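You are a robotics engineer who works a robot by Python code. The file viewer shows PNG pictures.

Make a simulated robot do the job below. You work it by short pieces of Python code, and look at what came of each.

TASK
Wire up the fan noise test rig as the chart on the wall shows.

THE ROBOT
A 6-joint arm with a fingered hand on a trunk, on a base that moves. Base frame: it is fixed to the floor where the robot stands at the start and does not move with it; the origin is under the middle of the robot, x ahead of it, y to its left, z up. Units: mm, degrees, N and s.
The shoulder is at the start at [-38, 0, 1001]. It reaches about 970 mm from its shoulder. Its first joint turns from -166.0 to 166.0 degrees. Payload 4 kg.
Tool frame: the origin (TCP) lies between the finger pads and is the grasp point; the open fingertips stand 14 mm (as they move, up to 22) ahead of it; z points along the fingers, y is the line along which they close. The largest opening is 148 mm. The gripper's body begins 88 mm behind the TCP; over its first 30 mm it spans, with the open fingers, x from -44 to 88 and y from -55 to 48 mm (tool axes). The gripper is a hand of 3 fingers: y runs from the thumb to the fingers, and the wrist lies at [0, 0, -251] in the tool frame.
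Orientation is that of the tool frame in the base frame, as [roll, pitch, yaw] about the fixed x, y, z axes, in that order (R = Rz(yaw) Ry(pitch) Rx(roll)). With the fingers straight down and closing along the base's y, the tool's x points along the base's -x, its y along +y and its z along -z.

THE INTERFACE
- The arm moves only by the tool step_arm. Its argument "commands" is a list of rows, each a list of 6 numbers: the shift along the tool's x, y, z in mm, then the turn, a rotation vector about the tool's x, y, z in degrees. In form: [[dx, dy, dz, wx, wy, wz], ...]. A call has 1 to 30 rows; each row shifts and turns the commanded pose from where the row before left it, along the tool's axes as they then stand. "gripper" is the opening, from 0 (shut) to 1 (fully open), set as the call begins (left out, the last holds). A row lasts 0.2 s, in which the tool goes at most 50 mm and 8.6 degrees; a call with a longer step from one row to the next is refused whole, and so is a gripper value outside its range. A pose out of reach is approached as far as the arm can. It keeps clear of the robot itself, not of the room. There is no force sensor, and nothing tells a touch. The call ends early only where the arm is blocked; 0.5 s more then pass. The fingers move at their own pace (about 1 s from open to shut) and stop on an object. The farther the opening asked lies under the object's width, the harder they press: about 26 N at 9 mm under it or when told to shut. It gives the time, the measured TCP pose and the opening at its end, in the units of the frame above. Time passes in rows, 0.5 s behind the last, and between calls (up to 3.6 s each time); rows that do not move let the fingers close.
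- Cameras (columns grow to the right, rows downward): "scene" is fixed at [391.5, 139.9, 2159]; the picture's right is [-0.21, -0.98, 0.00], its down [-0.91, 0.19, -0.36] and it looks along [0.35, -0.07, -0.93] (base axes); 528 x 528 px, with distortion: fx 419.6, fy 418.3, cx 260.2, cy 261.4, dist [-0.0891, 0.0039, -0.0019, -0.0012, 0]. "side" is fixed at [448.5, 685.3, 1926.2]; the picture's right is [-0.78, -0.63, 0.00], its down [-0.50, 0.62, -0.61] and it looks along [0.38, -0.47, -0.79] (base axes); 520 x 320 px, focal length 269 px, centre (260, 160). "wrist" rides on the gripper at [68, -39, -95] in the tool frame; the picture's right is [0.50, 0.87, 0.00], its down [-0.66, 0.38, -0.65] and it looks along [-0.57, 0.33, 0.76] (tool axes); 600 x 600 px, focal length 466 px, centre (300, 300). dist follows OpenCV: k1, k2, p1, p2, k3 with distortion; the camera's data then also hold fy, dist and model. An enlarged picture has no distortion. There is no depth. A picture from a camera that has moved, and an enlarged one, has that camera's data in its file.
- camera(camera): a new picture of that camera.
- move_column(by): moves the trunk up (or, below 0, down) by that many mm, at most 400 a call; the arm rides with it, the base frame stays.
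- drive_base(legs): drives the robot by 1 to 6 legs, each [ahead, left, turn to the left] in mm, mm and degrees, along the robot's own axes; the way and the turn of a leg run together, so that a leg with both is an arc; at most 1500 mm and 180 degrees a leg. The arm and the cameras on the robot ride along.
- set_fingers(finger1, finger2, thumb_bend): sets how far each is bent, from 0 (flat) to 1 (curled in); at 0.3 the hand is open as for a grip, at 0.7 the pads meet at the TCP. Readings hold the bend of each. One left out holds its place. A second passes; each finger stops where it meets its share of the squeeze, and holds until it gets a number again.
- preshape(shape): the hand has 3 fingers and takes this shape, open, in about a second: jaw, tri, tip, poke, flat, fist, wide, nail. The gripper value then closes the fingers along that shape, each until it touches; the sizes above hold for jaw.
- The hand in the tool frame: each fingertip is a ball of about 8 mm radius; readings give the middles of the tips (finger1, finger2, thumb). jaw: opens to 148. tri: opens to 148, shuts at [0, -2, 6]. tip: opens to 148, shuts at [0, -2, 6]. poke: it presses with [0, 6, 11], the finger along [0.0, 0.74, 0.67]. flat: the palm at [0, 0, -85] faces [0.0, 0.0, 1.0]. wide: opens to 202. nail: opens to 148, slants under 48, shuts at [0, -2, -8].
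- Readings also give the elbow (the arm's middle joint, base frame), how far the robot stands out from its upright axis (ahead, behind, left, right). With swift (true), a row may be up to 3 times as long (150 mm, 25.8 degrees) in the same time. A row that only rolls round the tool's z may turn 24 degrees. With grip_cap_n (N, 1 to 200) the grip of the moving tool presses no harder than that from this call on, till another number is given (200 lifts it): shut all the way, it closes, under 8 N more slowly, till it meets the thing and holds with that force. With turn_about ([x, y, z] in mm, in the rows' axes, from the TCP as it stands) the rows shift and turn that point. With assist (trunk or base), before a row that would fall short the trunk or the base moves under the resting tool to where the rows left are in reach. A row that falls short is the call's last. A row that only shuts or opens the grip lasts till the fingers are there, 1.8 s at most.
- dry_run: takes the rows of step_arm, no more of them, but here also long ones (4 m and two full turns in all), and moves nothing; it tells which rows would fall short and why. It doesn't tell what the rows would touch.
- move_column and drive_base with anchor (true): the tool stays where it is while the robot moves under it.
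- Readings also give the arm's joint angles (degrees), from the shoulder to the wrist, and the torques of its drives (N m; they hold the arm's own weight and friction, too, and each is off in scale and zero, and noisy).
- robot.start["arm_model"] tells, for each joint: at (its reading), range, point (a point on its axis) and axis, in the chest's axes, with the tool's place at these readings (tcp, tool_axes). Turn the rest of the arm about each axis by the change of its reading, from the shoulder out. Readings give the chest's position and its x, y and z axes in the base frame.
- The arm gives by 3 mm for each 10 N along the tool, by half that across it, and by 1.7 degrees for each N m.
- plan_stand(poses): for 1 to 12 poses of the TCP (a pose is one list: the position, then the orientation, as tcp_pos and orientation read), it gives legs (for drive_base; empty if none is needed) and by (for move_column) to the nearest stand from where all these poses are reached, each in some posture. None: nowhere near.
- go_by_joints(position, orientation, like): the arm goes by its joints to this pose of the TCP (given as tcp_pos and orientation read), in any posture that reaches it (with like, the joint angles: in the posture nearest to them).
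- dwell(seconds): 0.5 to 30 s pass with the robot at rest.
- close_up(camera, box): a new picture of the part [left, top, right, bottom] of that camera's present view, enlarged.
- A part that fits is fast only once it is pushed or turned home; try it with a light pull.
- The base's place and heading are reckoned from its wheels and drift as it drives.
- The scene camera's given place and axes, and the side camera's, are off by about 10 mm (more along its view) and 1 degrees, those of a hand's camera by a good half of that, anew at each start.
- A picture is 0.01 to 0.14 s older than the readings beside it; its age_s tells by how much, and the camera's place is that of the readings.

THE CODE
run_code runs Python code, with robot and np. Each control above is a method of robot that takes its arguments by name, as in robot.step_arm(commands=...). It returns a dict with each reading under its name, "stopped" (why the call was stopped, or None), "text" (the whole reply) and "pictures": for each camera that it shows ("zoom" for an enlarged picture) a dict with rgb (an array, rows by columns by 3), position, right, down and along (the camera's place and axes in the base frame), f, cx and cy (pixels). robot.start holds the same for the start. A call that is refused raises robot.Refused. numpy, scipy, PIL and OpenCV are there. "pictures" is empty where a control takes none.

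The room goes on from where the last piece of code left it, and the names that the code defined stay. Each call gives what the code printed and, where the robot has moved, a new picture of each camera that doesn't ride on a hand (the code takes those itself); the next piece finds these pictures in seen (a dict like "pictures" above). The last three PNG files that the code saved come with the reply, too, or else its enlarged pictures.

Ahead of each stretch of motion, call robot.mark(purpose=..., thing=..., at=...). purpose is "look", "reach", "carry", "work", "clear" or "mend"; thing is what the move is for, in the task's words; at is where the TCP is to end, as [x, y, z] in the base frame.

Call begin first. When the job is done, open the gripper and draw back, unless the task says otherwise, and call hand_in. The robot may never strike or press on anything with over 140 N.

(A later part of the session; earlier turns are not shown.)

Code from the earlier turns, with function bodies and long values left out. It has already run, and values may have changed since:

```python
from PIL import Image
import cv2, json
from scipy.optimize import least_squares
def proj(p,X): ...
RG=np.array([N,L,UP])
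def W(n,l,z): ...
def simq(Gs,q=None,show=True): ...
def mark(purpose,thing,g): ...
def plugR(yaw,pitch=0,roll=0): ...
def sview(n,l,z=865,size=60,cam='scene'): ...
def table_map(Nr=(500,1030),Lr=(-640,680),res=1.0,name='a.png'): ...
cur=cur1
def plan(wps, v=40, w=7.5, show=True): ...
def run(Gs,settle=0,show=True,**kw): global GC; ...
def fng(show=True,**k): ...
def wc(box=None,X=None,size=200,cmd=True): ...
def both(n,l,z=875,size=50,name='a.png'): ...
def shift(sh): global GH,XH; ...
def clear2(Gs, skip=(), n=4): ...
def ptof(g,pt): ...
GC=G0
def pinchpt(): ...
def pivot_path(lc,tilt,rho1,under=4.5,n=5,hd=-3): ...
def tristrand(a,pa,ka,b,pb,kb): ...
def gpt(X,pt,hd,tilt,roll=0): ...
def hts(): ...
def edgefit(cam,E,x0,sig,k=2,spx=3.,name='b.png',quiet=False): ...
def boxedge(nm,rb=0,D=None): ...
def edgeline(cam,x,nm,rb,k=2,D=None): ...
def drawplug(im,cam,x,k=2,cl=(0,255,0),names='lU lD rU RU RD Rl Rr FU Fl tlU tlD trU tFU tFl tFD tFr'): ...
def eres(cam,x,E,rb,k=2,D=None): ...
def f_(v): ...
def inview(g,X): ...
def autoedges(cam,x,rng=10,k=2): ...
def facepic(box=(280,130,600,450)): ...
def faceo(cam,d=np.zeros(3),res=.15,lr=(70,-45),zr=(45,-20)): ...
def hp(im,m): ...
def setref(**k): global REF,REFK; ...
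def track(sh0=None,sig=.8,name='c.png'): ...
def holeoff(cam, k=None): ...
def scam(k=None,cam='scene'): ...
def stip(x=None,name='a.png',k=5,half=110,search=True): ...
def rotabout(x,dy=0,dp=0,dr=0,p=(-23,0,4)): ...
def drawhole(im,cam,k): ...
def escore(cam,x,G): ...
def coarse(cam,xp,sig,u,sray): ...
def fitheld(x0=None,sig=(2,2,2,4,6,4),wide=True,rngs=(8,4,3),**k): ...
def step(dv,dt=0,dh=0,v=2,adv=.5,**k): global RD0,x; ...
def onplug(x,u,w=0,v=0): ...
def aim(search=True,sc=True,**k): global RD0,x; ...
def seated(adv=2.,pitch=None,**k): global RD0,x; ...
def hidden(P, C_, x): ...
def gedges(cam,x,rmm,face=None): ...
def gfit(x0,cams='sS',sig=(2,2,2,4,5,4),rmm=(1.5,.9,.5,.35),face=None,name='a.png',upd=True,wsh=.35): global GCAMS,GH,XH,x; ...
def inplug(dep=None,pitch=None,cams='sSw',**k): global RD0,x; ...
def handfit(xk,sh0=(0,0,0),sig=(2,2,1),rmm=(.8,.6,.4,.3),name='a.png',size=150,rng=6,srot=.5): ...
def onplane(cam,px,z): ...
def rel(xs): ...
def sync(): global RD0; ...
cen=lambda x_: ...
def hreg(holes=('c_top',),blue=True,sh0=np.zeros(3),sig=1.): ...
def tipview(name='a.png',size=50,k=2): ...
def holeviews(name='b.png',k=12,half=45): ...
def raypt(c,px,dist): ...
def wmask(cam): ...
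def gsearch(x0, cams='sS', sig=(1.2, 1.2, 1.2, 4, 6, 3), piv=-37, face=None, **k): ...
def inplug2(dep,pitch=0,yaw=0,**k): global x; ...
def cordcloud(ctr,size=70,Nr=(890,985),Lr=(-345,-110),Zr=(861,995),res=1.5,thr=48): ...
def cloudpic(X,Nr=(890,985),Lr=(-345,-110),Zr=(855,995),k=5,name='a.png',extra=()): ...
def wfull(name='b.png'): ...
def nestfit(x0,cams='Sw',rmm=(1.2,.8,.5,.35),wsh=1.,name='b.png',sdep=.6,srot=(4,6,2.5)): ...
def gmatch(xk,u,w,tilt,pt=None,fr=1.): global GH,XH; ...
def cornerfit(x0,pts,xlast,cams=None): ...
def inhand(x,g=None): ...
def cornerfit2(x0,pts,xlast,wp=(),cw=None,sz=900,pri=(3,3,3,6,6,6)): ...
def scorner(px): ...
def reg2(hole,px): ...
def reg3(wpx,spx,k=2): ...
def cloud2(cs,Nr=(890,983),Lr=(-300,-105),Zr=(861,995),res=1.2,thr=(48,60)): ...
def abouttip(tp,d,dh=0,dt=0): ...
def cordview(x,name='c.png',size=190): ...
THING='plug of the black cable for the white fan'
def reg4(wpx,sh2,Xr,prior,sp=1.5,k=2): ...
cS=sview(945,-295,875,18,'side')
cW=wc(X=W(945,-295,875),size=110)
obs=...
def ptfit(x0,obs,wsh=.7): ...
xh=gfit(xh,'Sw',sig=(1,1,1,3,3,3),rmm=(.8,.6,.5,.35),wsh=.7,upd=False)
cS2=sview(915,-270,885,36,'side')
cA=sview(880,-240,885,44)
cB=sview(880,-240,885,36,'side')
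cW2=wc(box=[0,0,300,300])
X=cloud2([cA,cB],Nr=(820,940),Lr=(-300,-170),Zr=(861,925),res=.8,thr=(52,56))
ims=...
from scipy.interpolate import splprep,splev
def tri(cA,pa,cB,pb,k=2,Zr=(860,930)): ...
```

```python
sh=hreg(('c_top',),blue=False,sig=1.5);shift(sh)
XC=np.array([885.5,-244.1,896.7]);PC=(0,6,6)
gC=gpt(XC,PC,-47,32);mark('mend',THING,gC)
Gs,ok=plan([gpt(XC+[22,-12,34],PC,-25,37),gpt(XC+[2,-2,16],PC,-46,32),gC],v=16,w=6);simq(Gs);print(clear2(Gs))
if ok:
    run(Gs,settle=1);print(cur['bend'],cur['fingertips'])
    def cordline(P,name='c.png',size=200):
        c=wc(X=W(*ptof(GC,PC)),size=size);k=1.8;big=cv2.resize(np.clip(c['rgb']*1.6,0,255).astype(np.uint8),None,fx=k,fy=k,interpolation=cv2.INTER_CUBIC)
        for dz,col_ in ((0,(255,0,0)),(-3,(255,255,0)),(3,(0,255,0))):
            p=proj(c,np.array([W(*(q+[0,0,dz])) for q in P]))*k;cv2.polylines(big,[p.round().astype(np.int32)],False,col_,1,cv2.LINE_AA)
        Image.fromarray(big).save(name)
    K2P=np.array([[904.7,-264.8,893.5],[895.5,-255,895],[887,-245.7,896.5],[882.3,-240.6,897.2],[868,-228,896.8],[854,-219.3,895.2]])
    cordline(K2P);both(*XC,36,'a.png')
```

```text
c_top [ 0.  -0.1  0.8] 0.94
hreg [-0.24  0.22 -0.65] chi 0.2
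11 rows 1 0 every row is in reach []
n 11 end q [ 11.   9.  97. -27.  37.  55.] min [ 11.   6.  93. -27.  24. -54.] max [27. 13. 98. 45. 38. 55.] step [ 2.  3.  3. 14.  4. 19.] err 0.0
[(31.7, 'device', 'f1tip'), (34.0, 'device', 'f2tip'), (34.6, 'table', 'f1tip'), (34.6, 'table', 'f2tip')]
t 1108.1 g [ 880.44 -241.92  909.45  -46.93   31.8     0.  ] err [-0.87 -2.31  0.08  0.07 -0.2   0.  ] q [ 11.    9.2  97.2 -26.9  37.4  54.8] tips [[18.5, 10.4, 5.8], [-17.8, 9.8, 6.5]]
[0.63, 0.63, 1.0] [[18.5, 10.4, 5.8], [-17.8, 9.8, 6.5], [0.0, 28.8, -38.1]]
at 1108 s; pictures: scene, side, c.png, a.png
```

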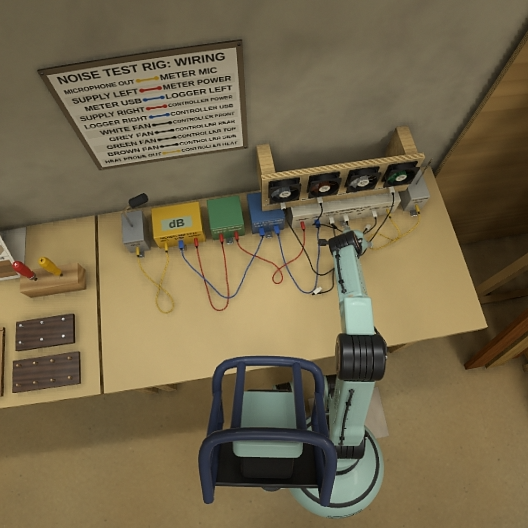

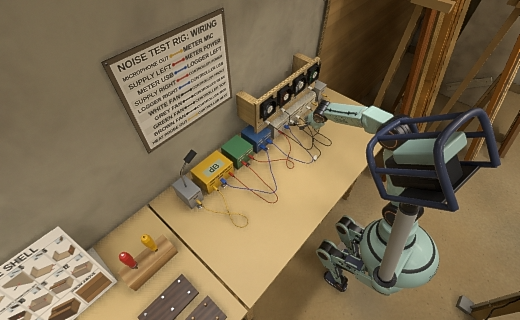

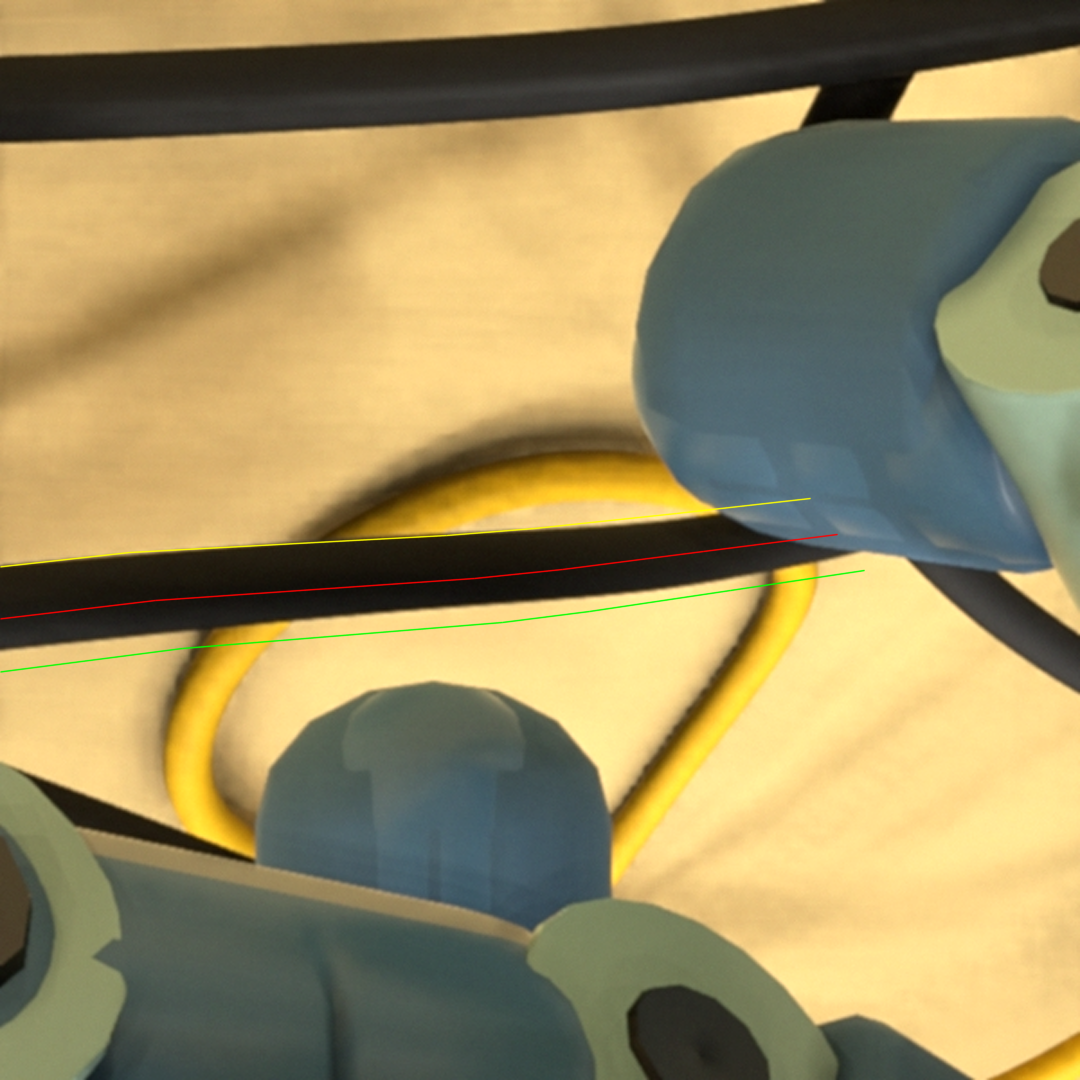

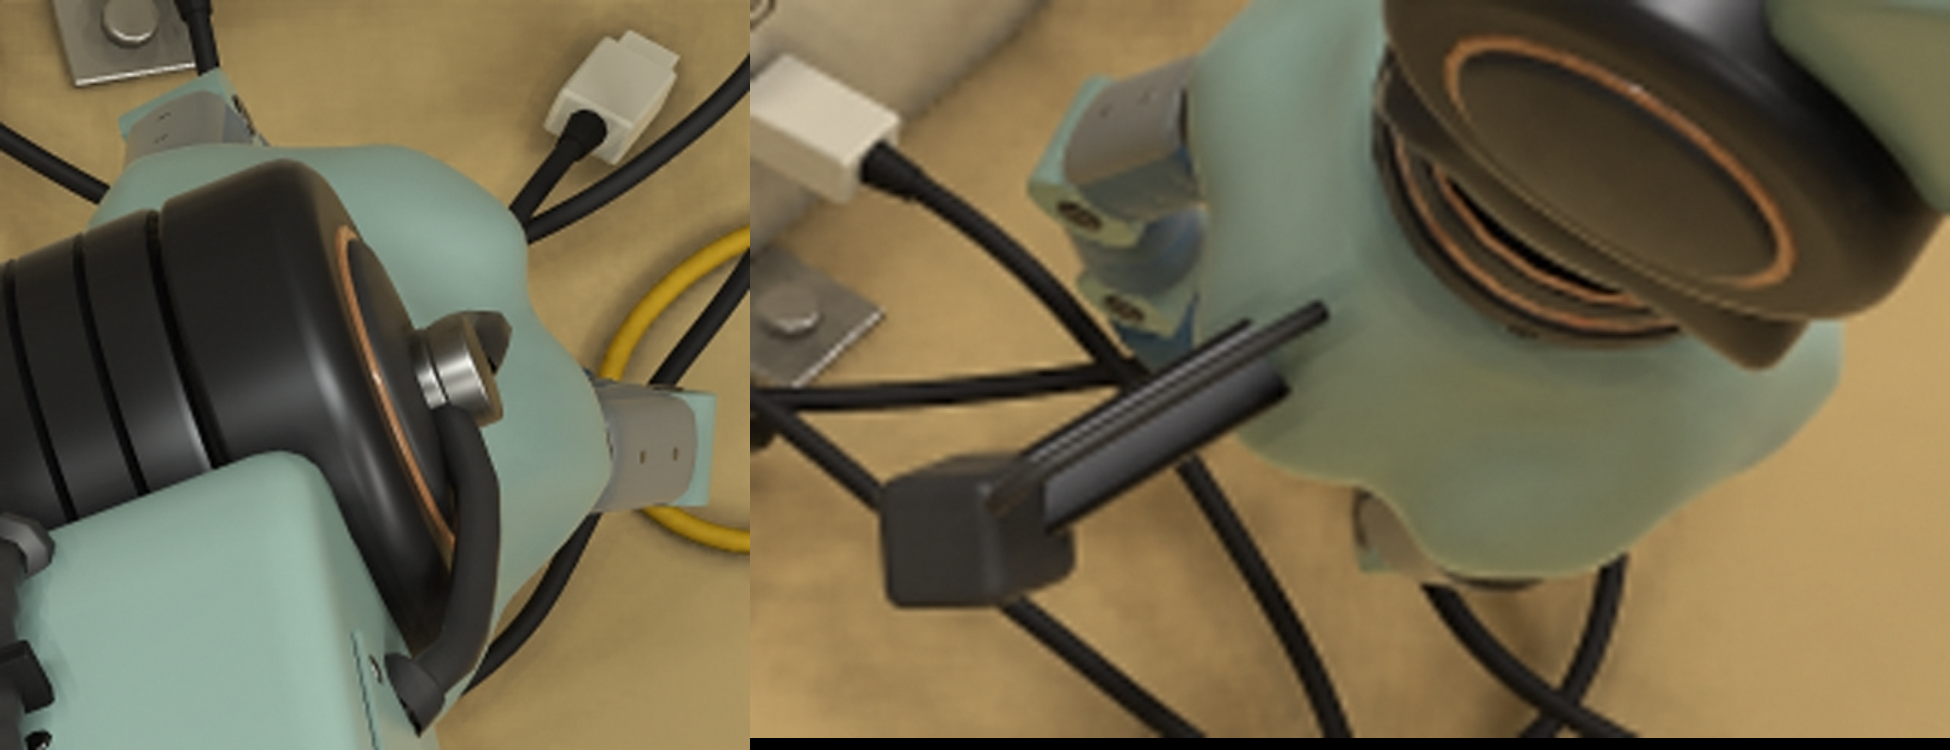

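```python
fng(a=.725,b=.725);cordline(K2P,'c.png')
pp=pinchpt()
wp=[gpt(XC+[6,-7,14],pp,-47,31),gpt(np.array([908,-268,945.]),pp,-44,28)]
Gs,ok=plan(wp,v=12,w=4);print(clear2(Gs));run(Gs,settle=1)
wfull('b.png');both(925,-285,915,44,'a.png')
```

```text
t 1109.4 bend [0.7, 0.7, 1.0] [[8.7, 4.1, 5.2], [-8.4, 2.7, 5.3], [-0.2, 28.0, -39.8]] w 37.3
7 rows 1 0 every row is in reach []
[(31.8, 'table', 'f2tip'), (32.6, 'table', 'f1tip'), (51.0, 'table', 'thpip'), (53.0, 'c_rear', 'f1tipdip')]
t 1111.4 g [ 904.23 -270.04  958.38  -43.93   28.      0.1 ] err [-1.79 -3.74 -0.24  0.07 -0.    0.1 ] q [ 15.7  12.3  82.8 -13.1  48.1  35.9] tips [[8.7, 4.1, 5.2], [-8.4, 2.7, 5.3]]
at 1111 s; pictures: scene, side, c.png, b.png, a.png
```

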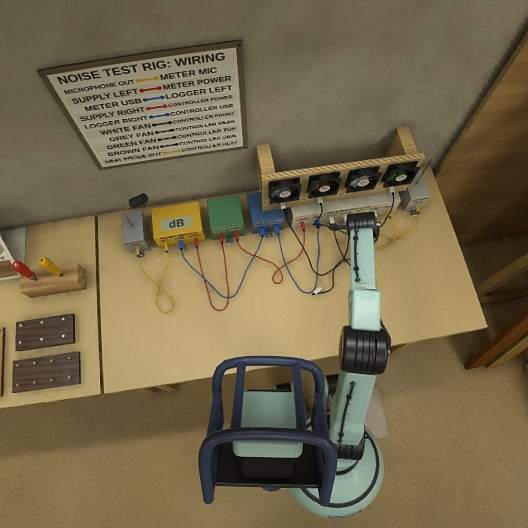

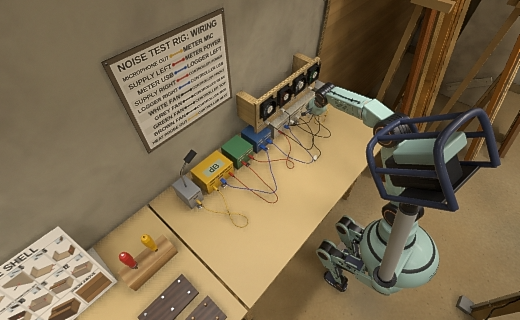

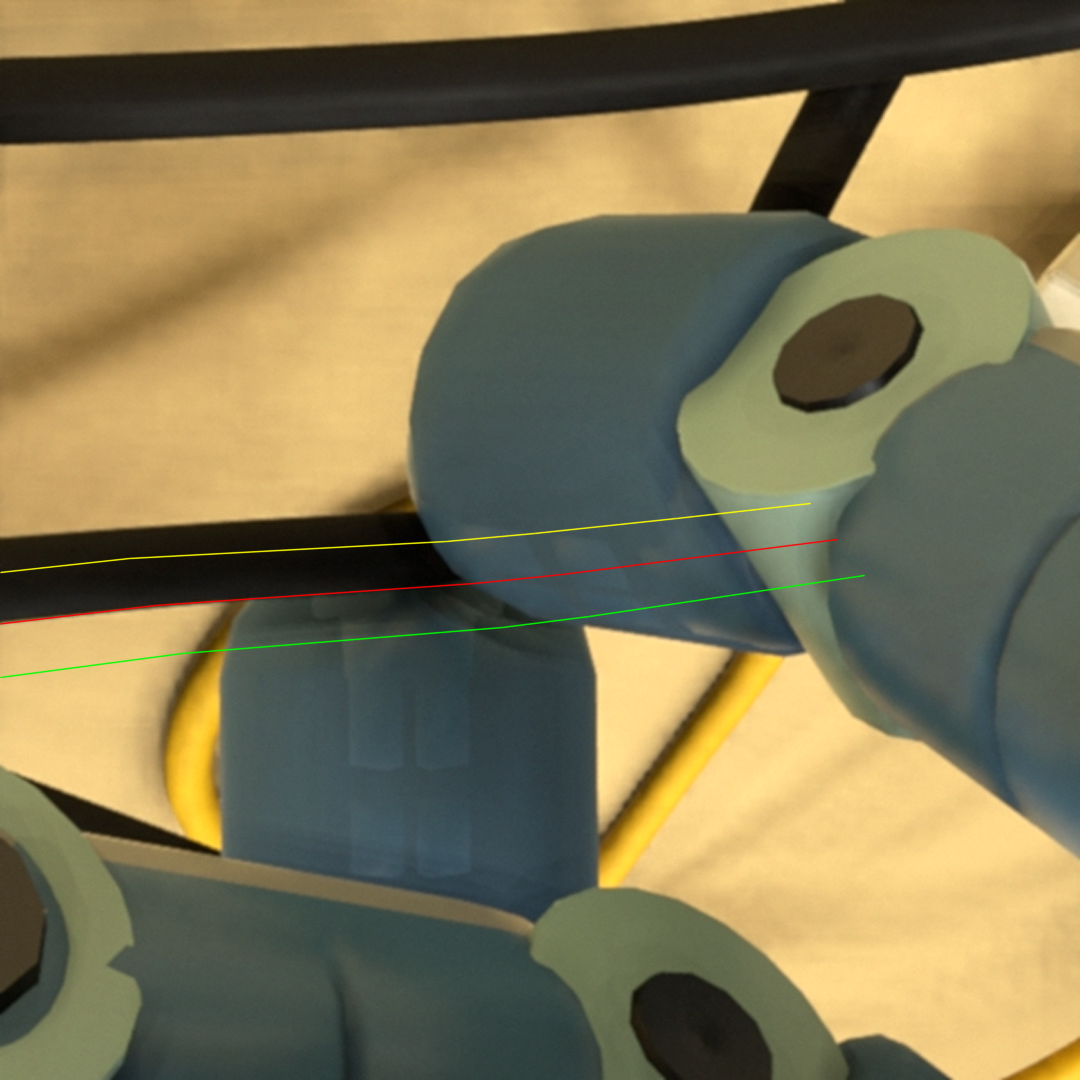

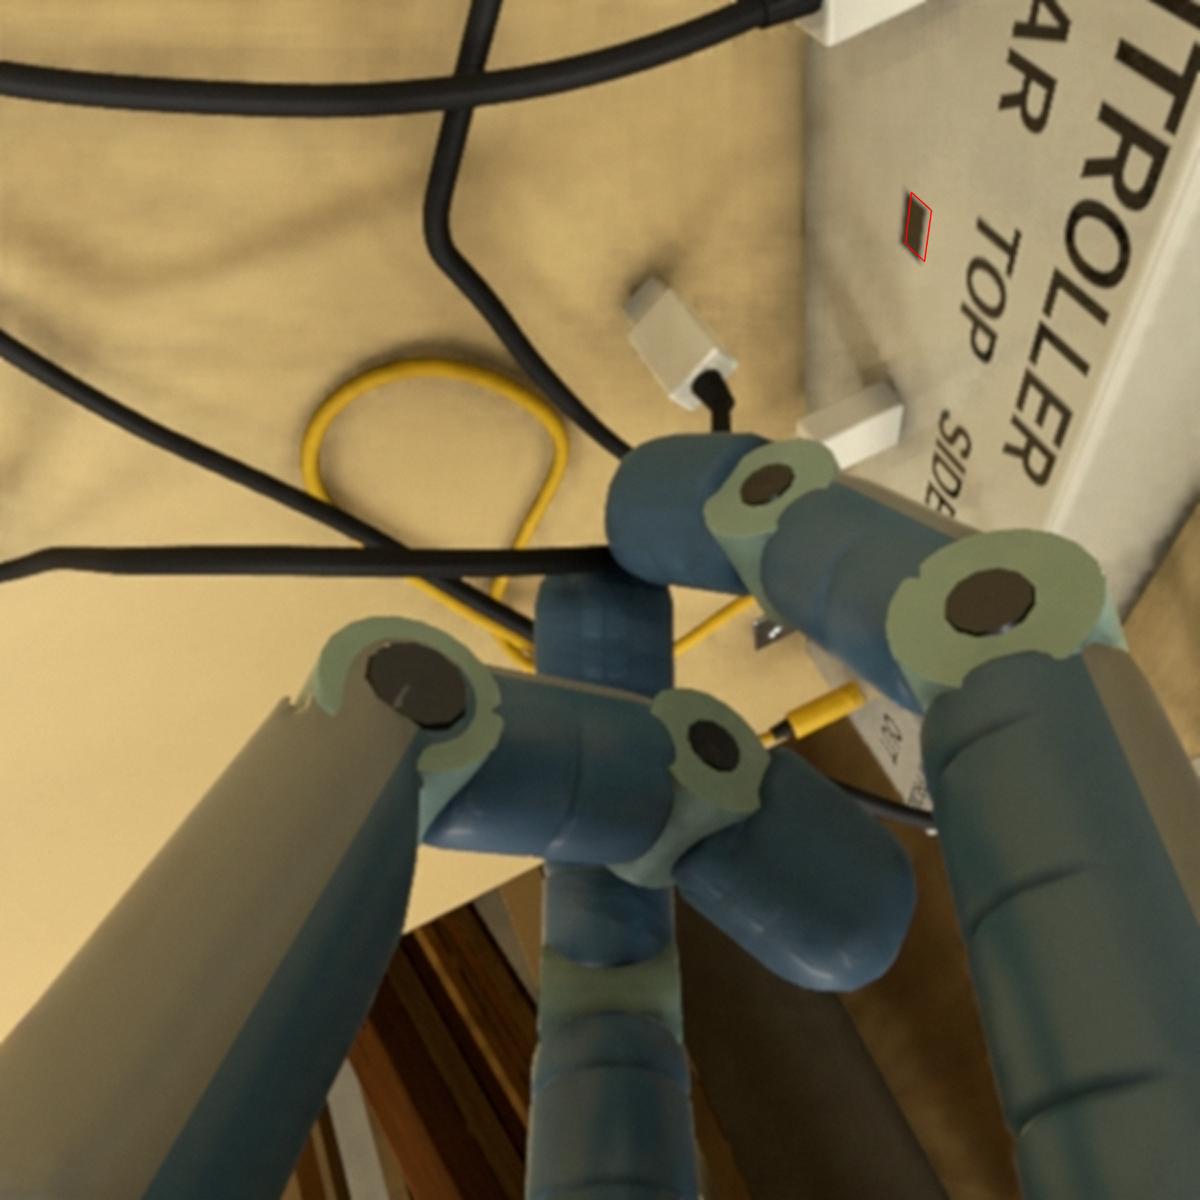

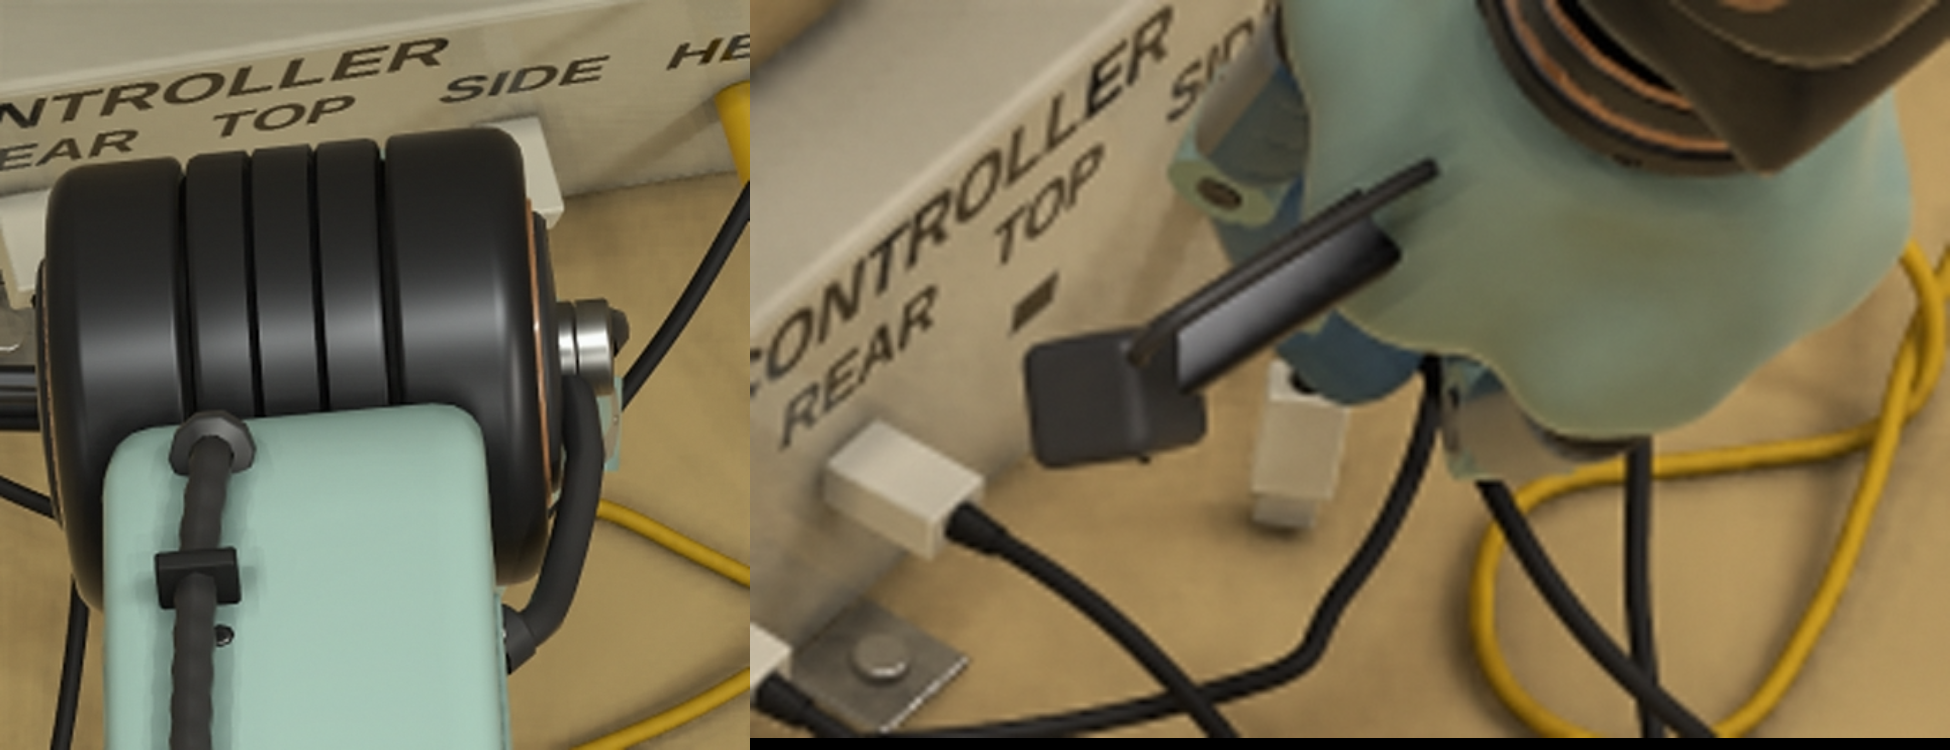

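```python
mark('mend',THING,gpt(np.array([760,-310,985.]),pp,-40,30))
wp=[gpt(np.array([903,-268,1000.]),pp,-40,30),gpt(np.array([850,-285,1016.]),pp,-40,32),gpt(np.array([785,-315,1000.]),pp,-40,32),gpt(np.array([772,-322,972.]),pp,-40,32)]
Gs,ok=plan(wp,v=16,w=4);simq(Gs);print(clear2(Gs))
if ok: run(Gs,settle=3)
wfull('b.png');both(790,-335,900,60,'a.png');t=table_map((620,1030),(-480,0),.4,'c.png')
```

```text
16 rows 1 0 every row is in reach []
n 16 end q [ 31.  -6. 107.   1.  36.  11.] min [ 16.  -7.  80. -13.  36.  11.] max [ 31.  12. 107.   1.  52.  35.] step [2. 2. 3. 2. 2. 3.] err 0.0
[(56.8, 'fans', 'f1pip'), (57.6, 'device', 'f1dip'), (64.0, 'c_rear', 'f1tip'), (74.4, 'device', 'f2tip')]
t 1115.4 g [ 767.61 -322.99  985.35  -39.83   31.8     0.  ] err [-1.58 -3.15 -0.06  0.17 -0.2   0.  ] q [ 31.   -6.3 107.1   1.3  36.5  10.5] tips [[8.7, 4.1, 5.2], [-8.4, 2.7, 5.3]]
at 1116 s; pictures: scene, side, b.png, a.png, c.png
```

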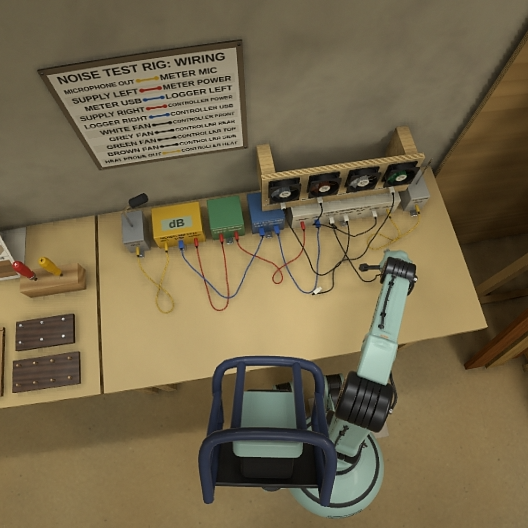

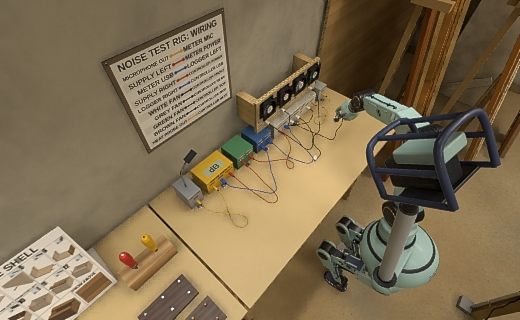

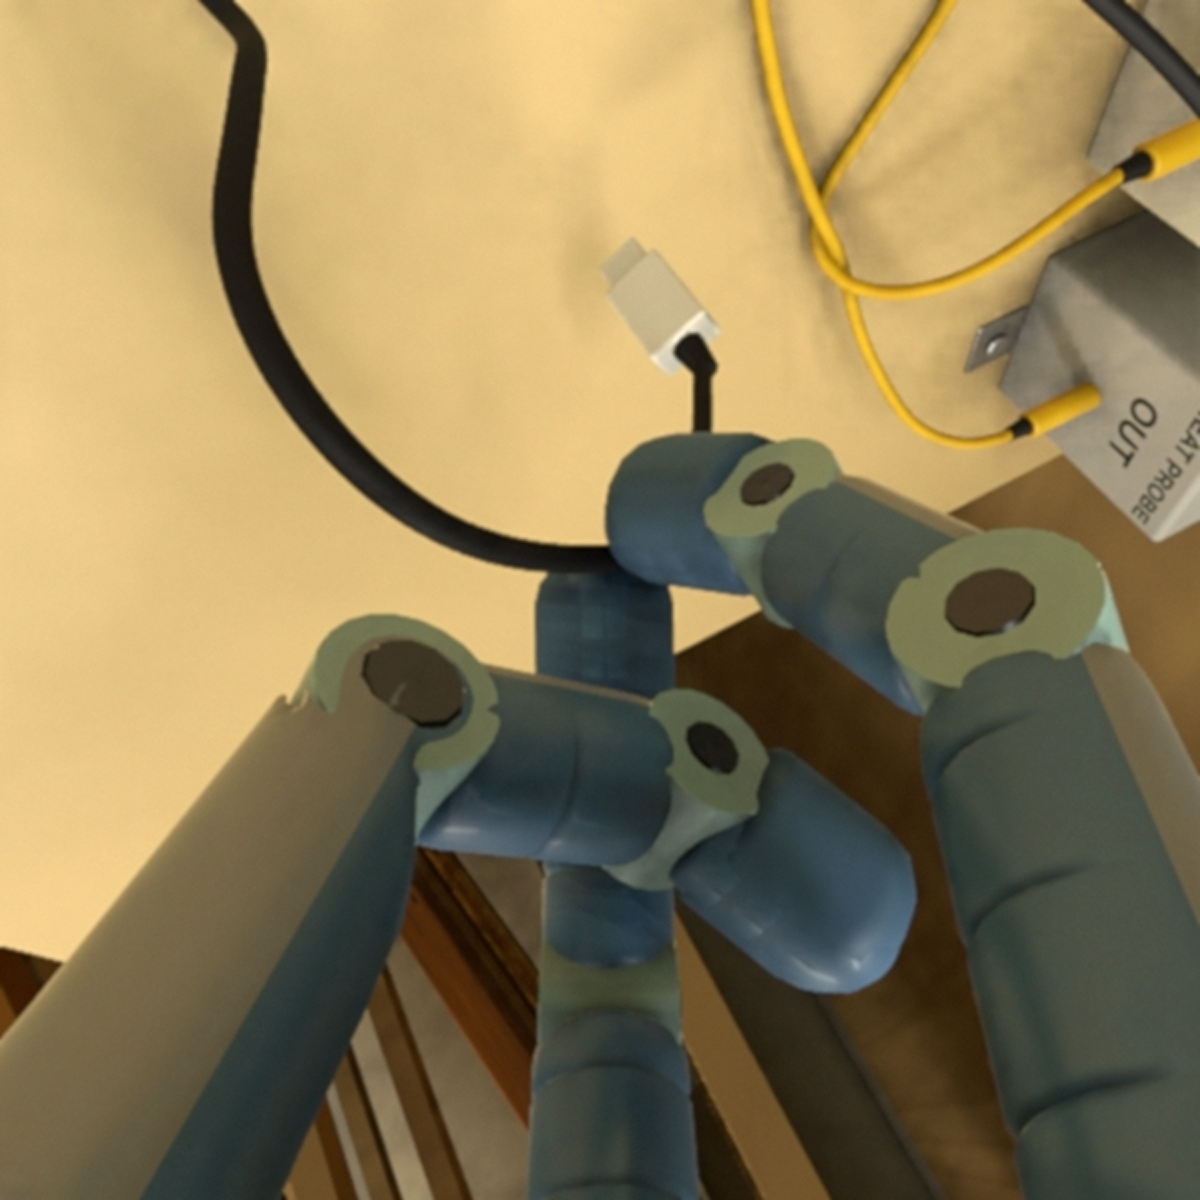

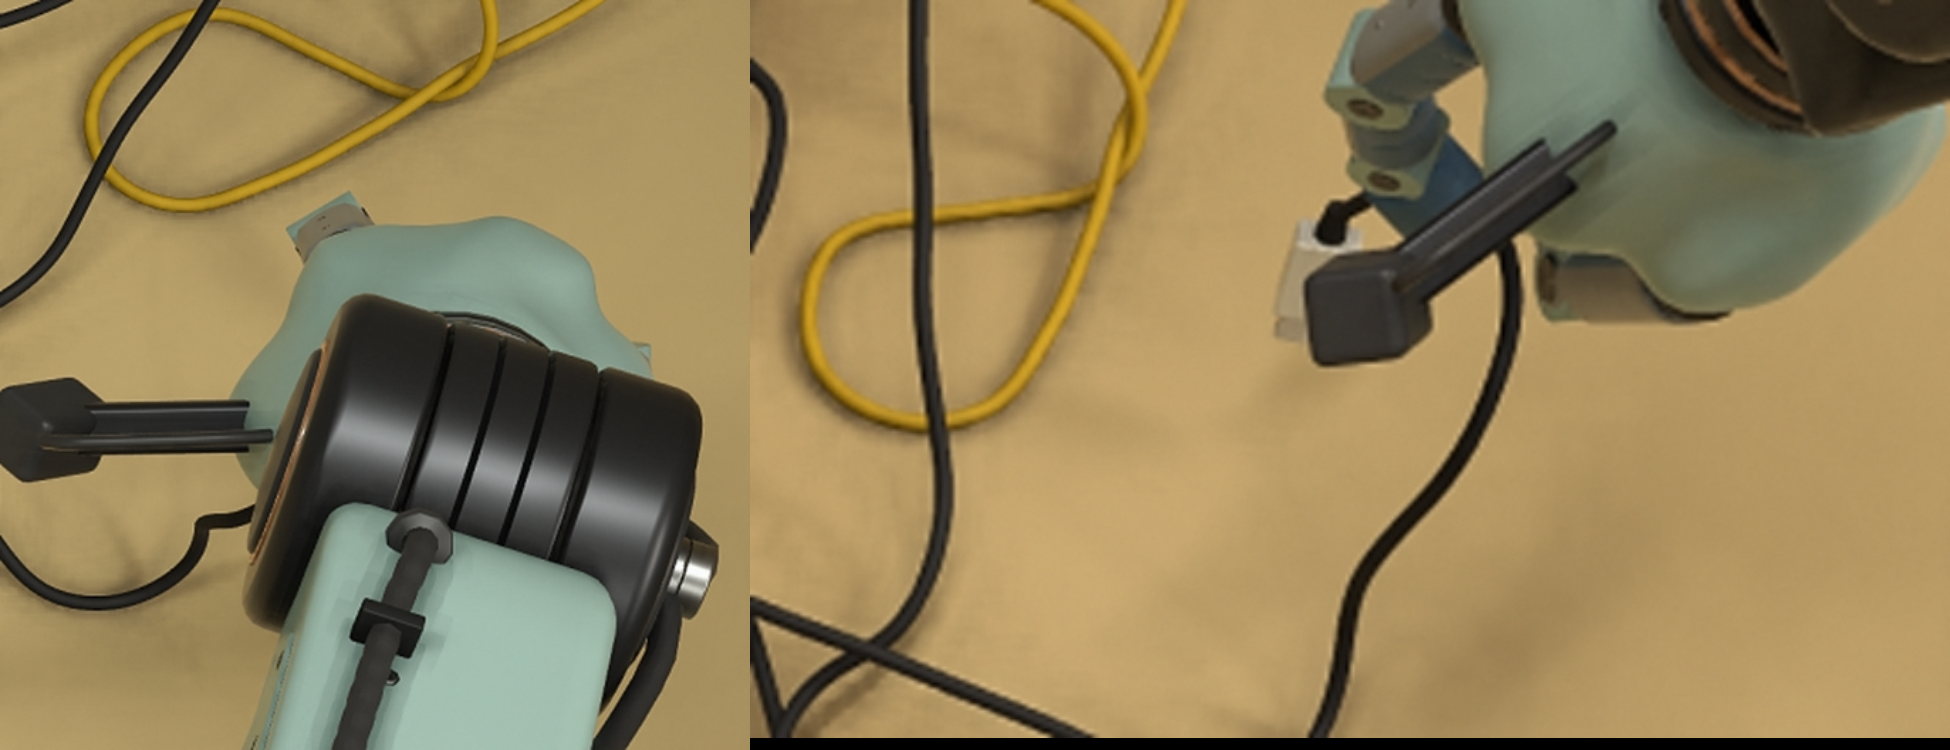

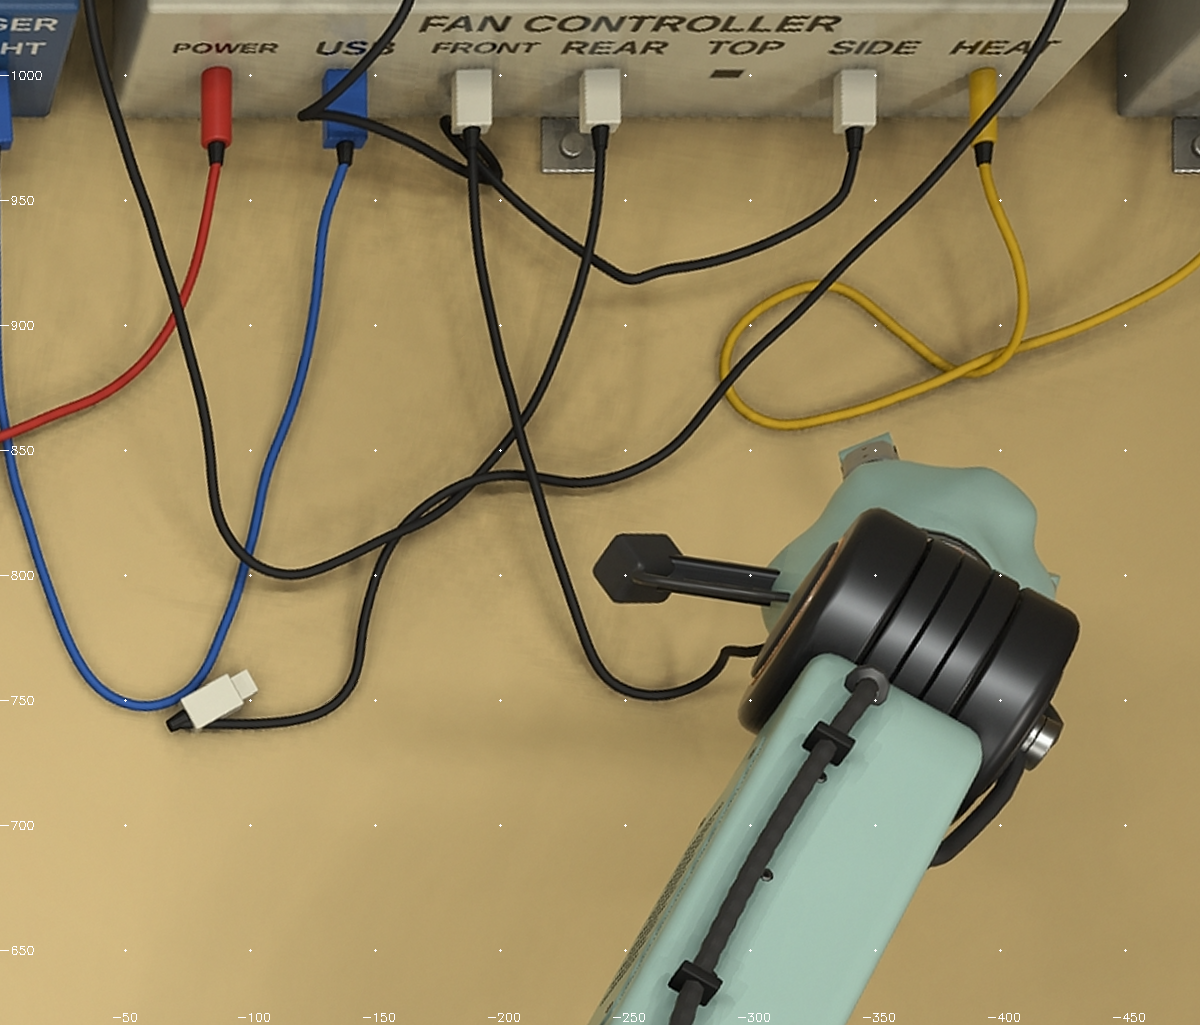

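```python
cW=wc(box=[250,80,450,280]);cS=sview(812,-362,900,18,'side')
Image.fromarray(cv2.resize(np.clip(cS['rgb']*1.3,0,255).astype(np.uint8),None,fx=2,fy=2,interpolation=cv2.INTER_CUBIC)).save('a.png')
Image.fromarray(np.clip(cW['rgb']*1.2,0,255).astype(np.uint8)).save('b.png')
c0=wc(box=[0,0,600,600])
obs=[(c0,2,[((0,7,-4.5),(706,311)),((0,-7,-4.5),(651,358)),((0,7,4.5),(720,329)),((0,-7,4.5),(669,374)),((22,7,-4.5),(651,250)),((22,-7,-4.5),(607,295)),((30,4.8,-2.5),(632,238)),((30,-4.8,-2.5),(600,269))])]
xh=ptfit(np.r_[812,-362,885,-40,-88,0.],obs);print(onplug(xh,0,0),RG@plugR(*xh[3:]))
```

```text
[ 816.5  -358.62  876.82  -95.81  -91.89  -35.12   -0.     -0.     -0.  ] [-2.9  0.2  1.  -0.3 -0.3  0.8  1.6  0.2  0.6 -1.3 -1.6 -1.  -0.4  0.6  0.4  0.3 -0.  -0.  -0. ]
[ 816.4 -359.6  906.8] [[ 0.    0.87  0.49]
 [ 0.03  0.49 -0.87]
 [-1.    0.02 -0.03]]
at 1116 s; pictures: a.png, b.png
```

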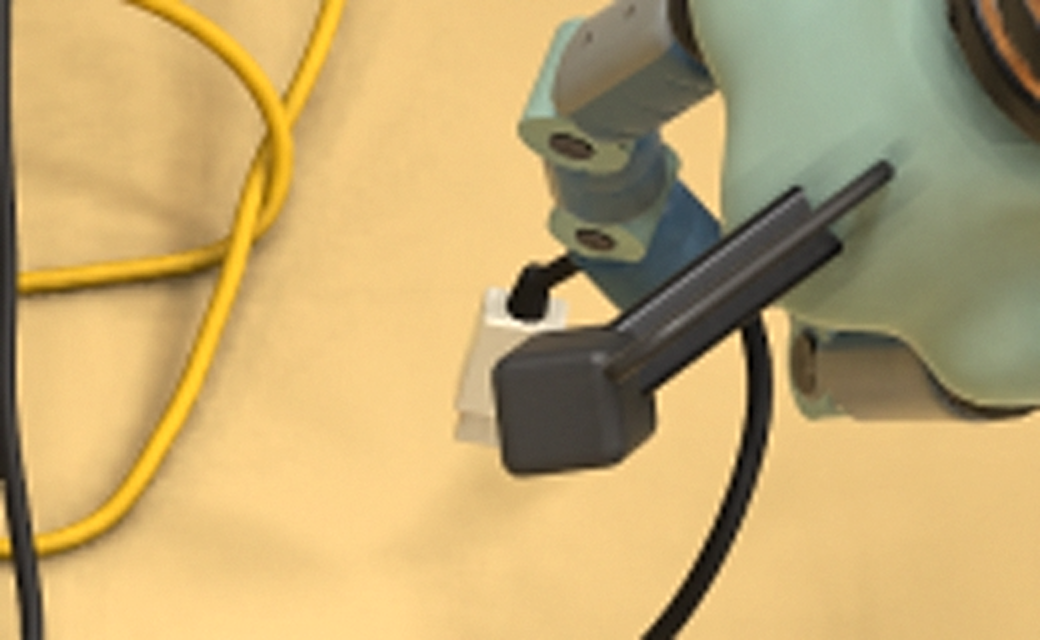

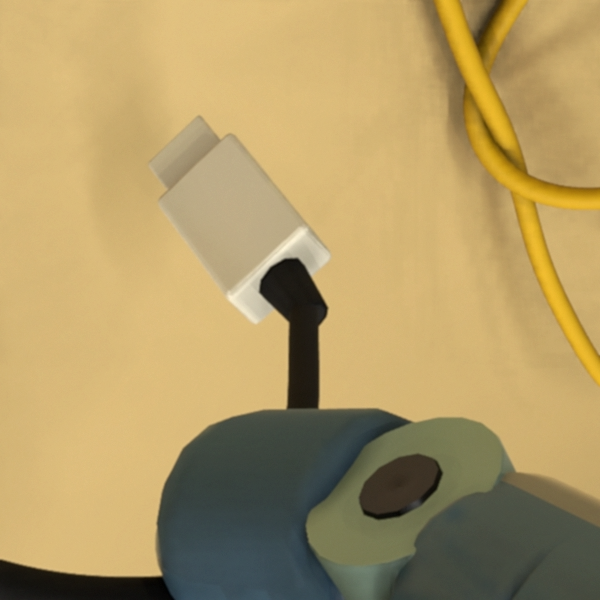

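```python
T=np.array([814,-357,860.]);dv=np.array([.73,-.68,0])
wp=[gpt(T-dv*a+[0,0,b],pp,h,32) for a,b,h in ((58,96,-41),(80,79,-43),(103,50,-44),(117,26,-45),(124,15,-45))]
mark('mend',THING,wp[-1])
Gs,ok=plan(wp,v=12,w=4);simq(Gs);print(clear2(Gs))
if ok: run(Gs,settle=1)
wfull('b.png');both(790,-335,870,44,'a.png');t=table_map((620,1030),(-480,0),.4,'c.png')
```

```text
13 rows 1 0 every row is in reach []
n 13 end q [ 23.  -9. 127. -21.  21.  42.] min [ 23.  -9. 108. -21.  21.  12.] max [ 30.  -6. 127.   0.  35.  42.] step [1. 1. 2. 3. 2. 3.] err 0.0
[(6.3, 'table', 'f2tip'), (7.1, 'table', 'f1tip'), (25.3, 'table', 'thpip'), (63.1, 'table', 'cam')]
t 1118.8 g [ 720.45 -272.15  889.46  -45.13   32.      0.  ] err [-0.41 -1.87  1.05 -0.13  0.    0.  ] q [ 23.1  -9.  127.5 -20.7  20.9  41.4] tips [[8.7, 4.1, 5.2], [-8.4, 2.7, 5.3]]
at 1119 s; pictures: scene, side, b.png, a.png, c.png
```

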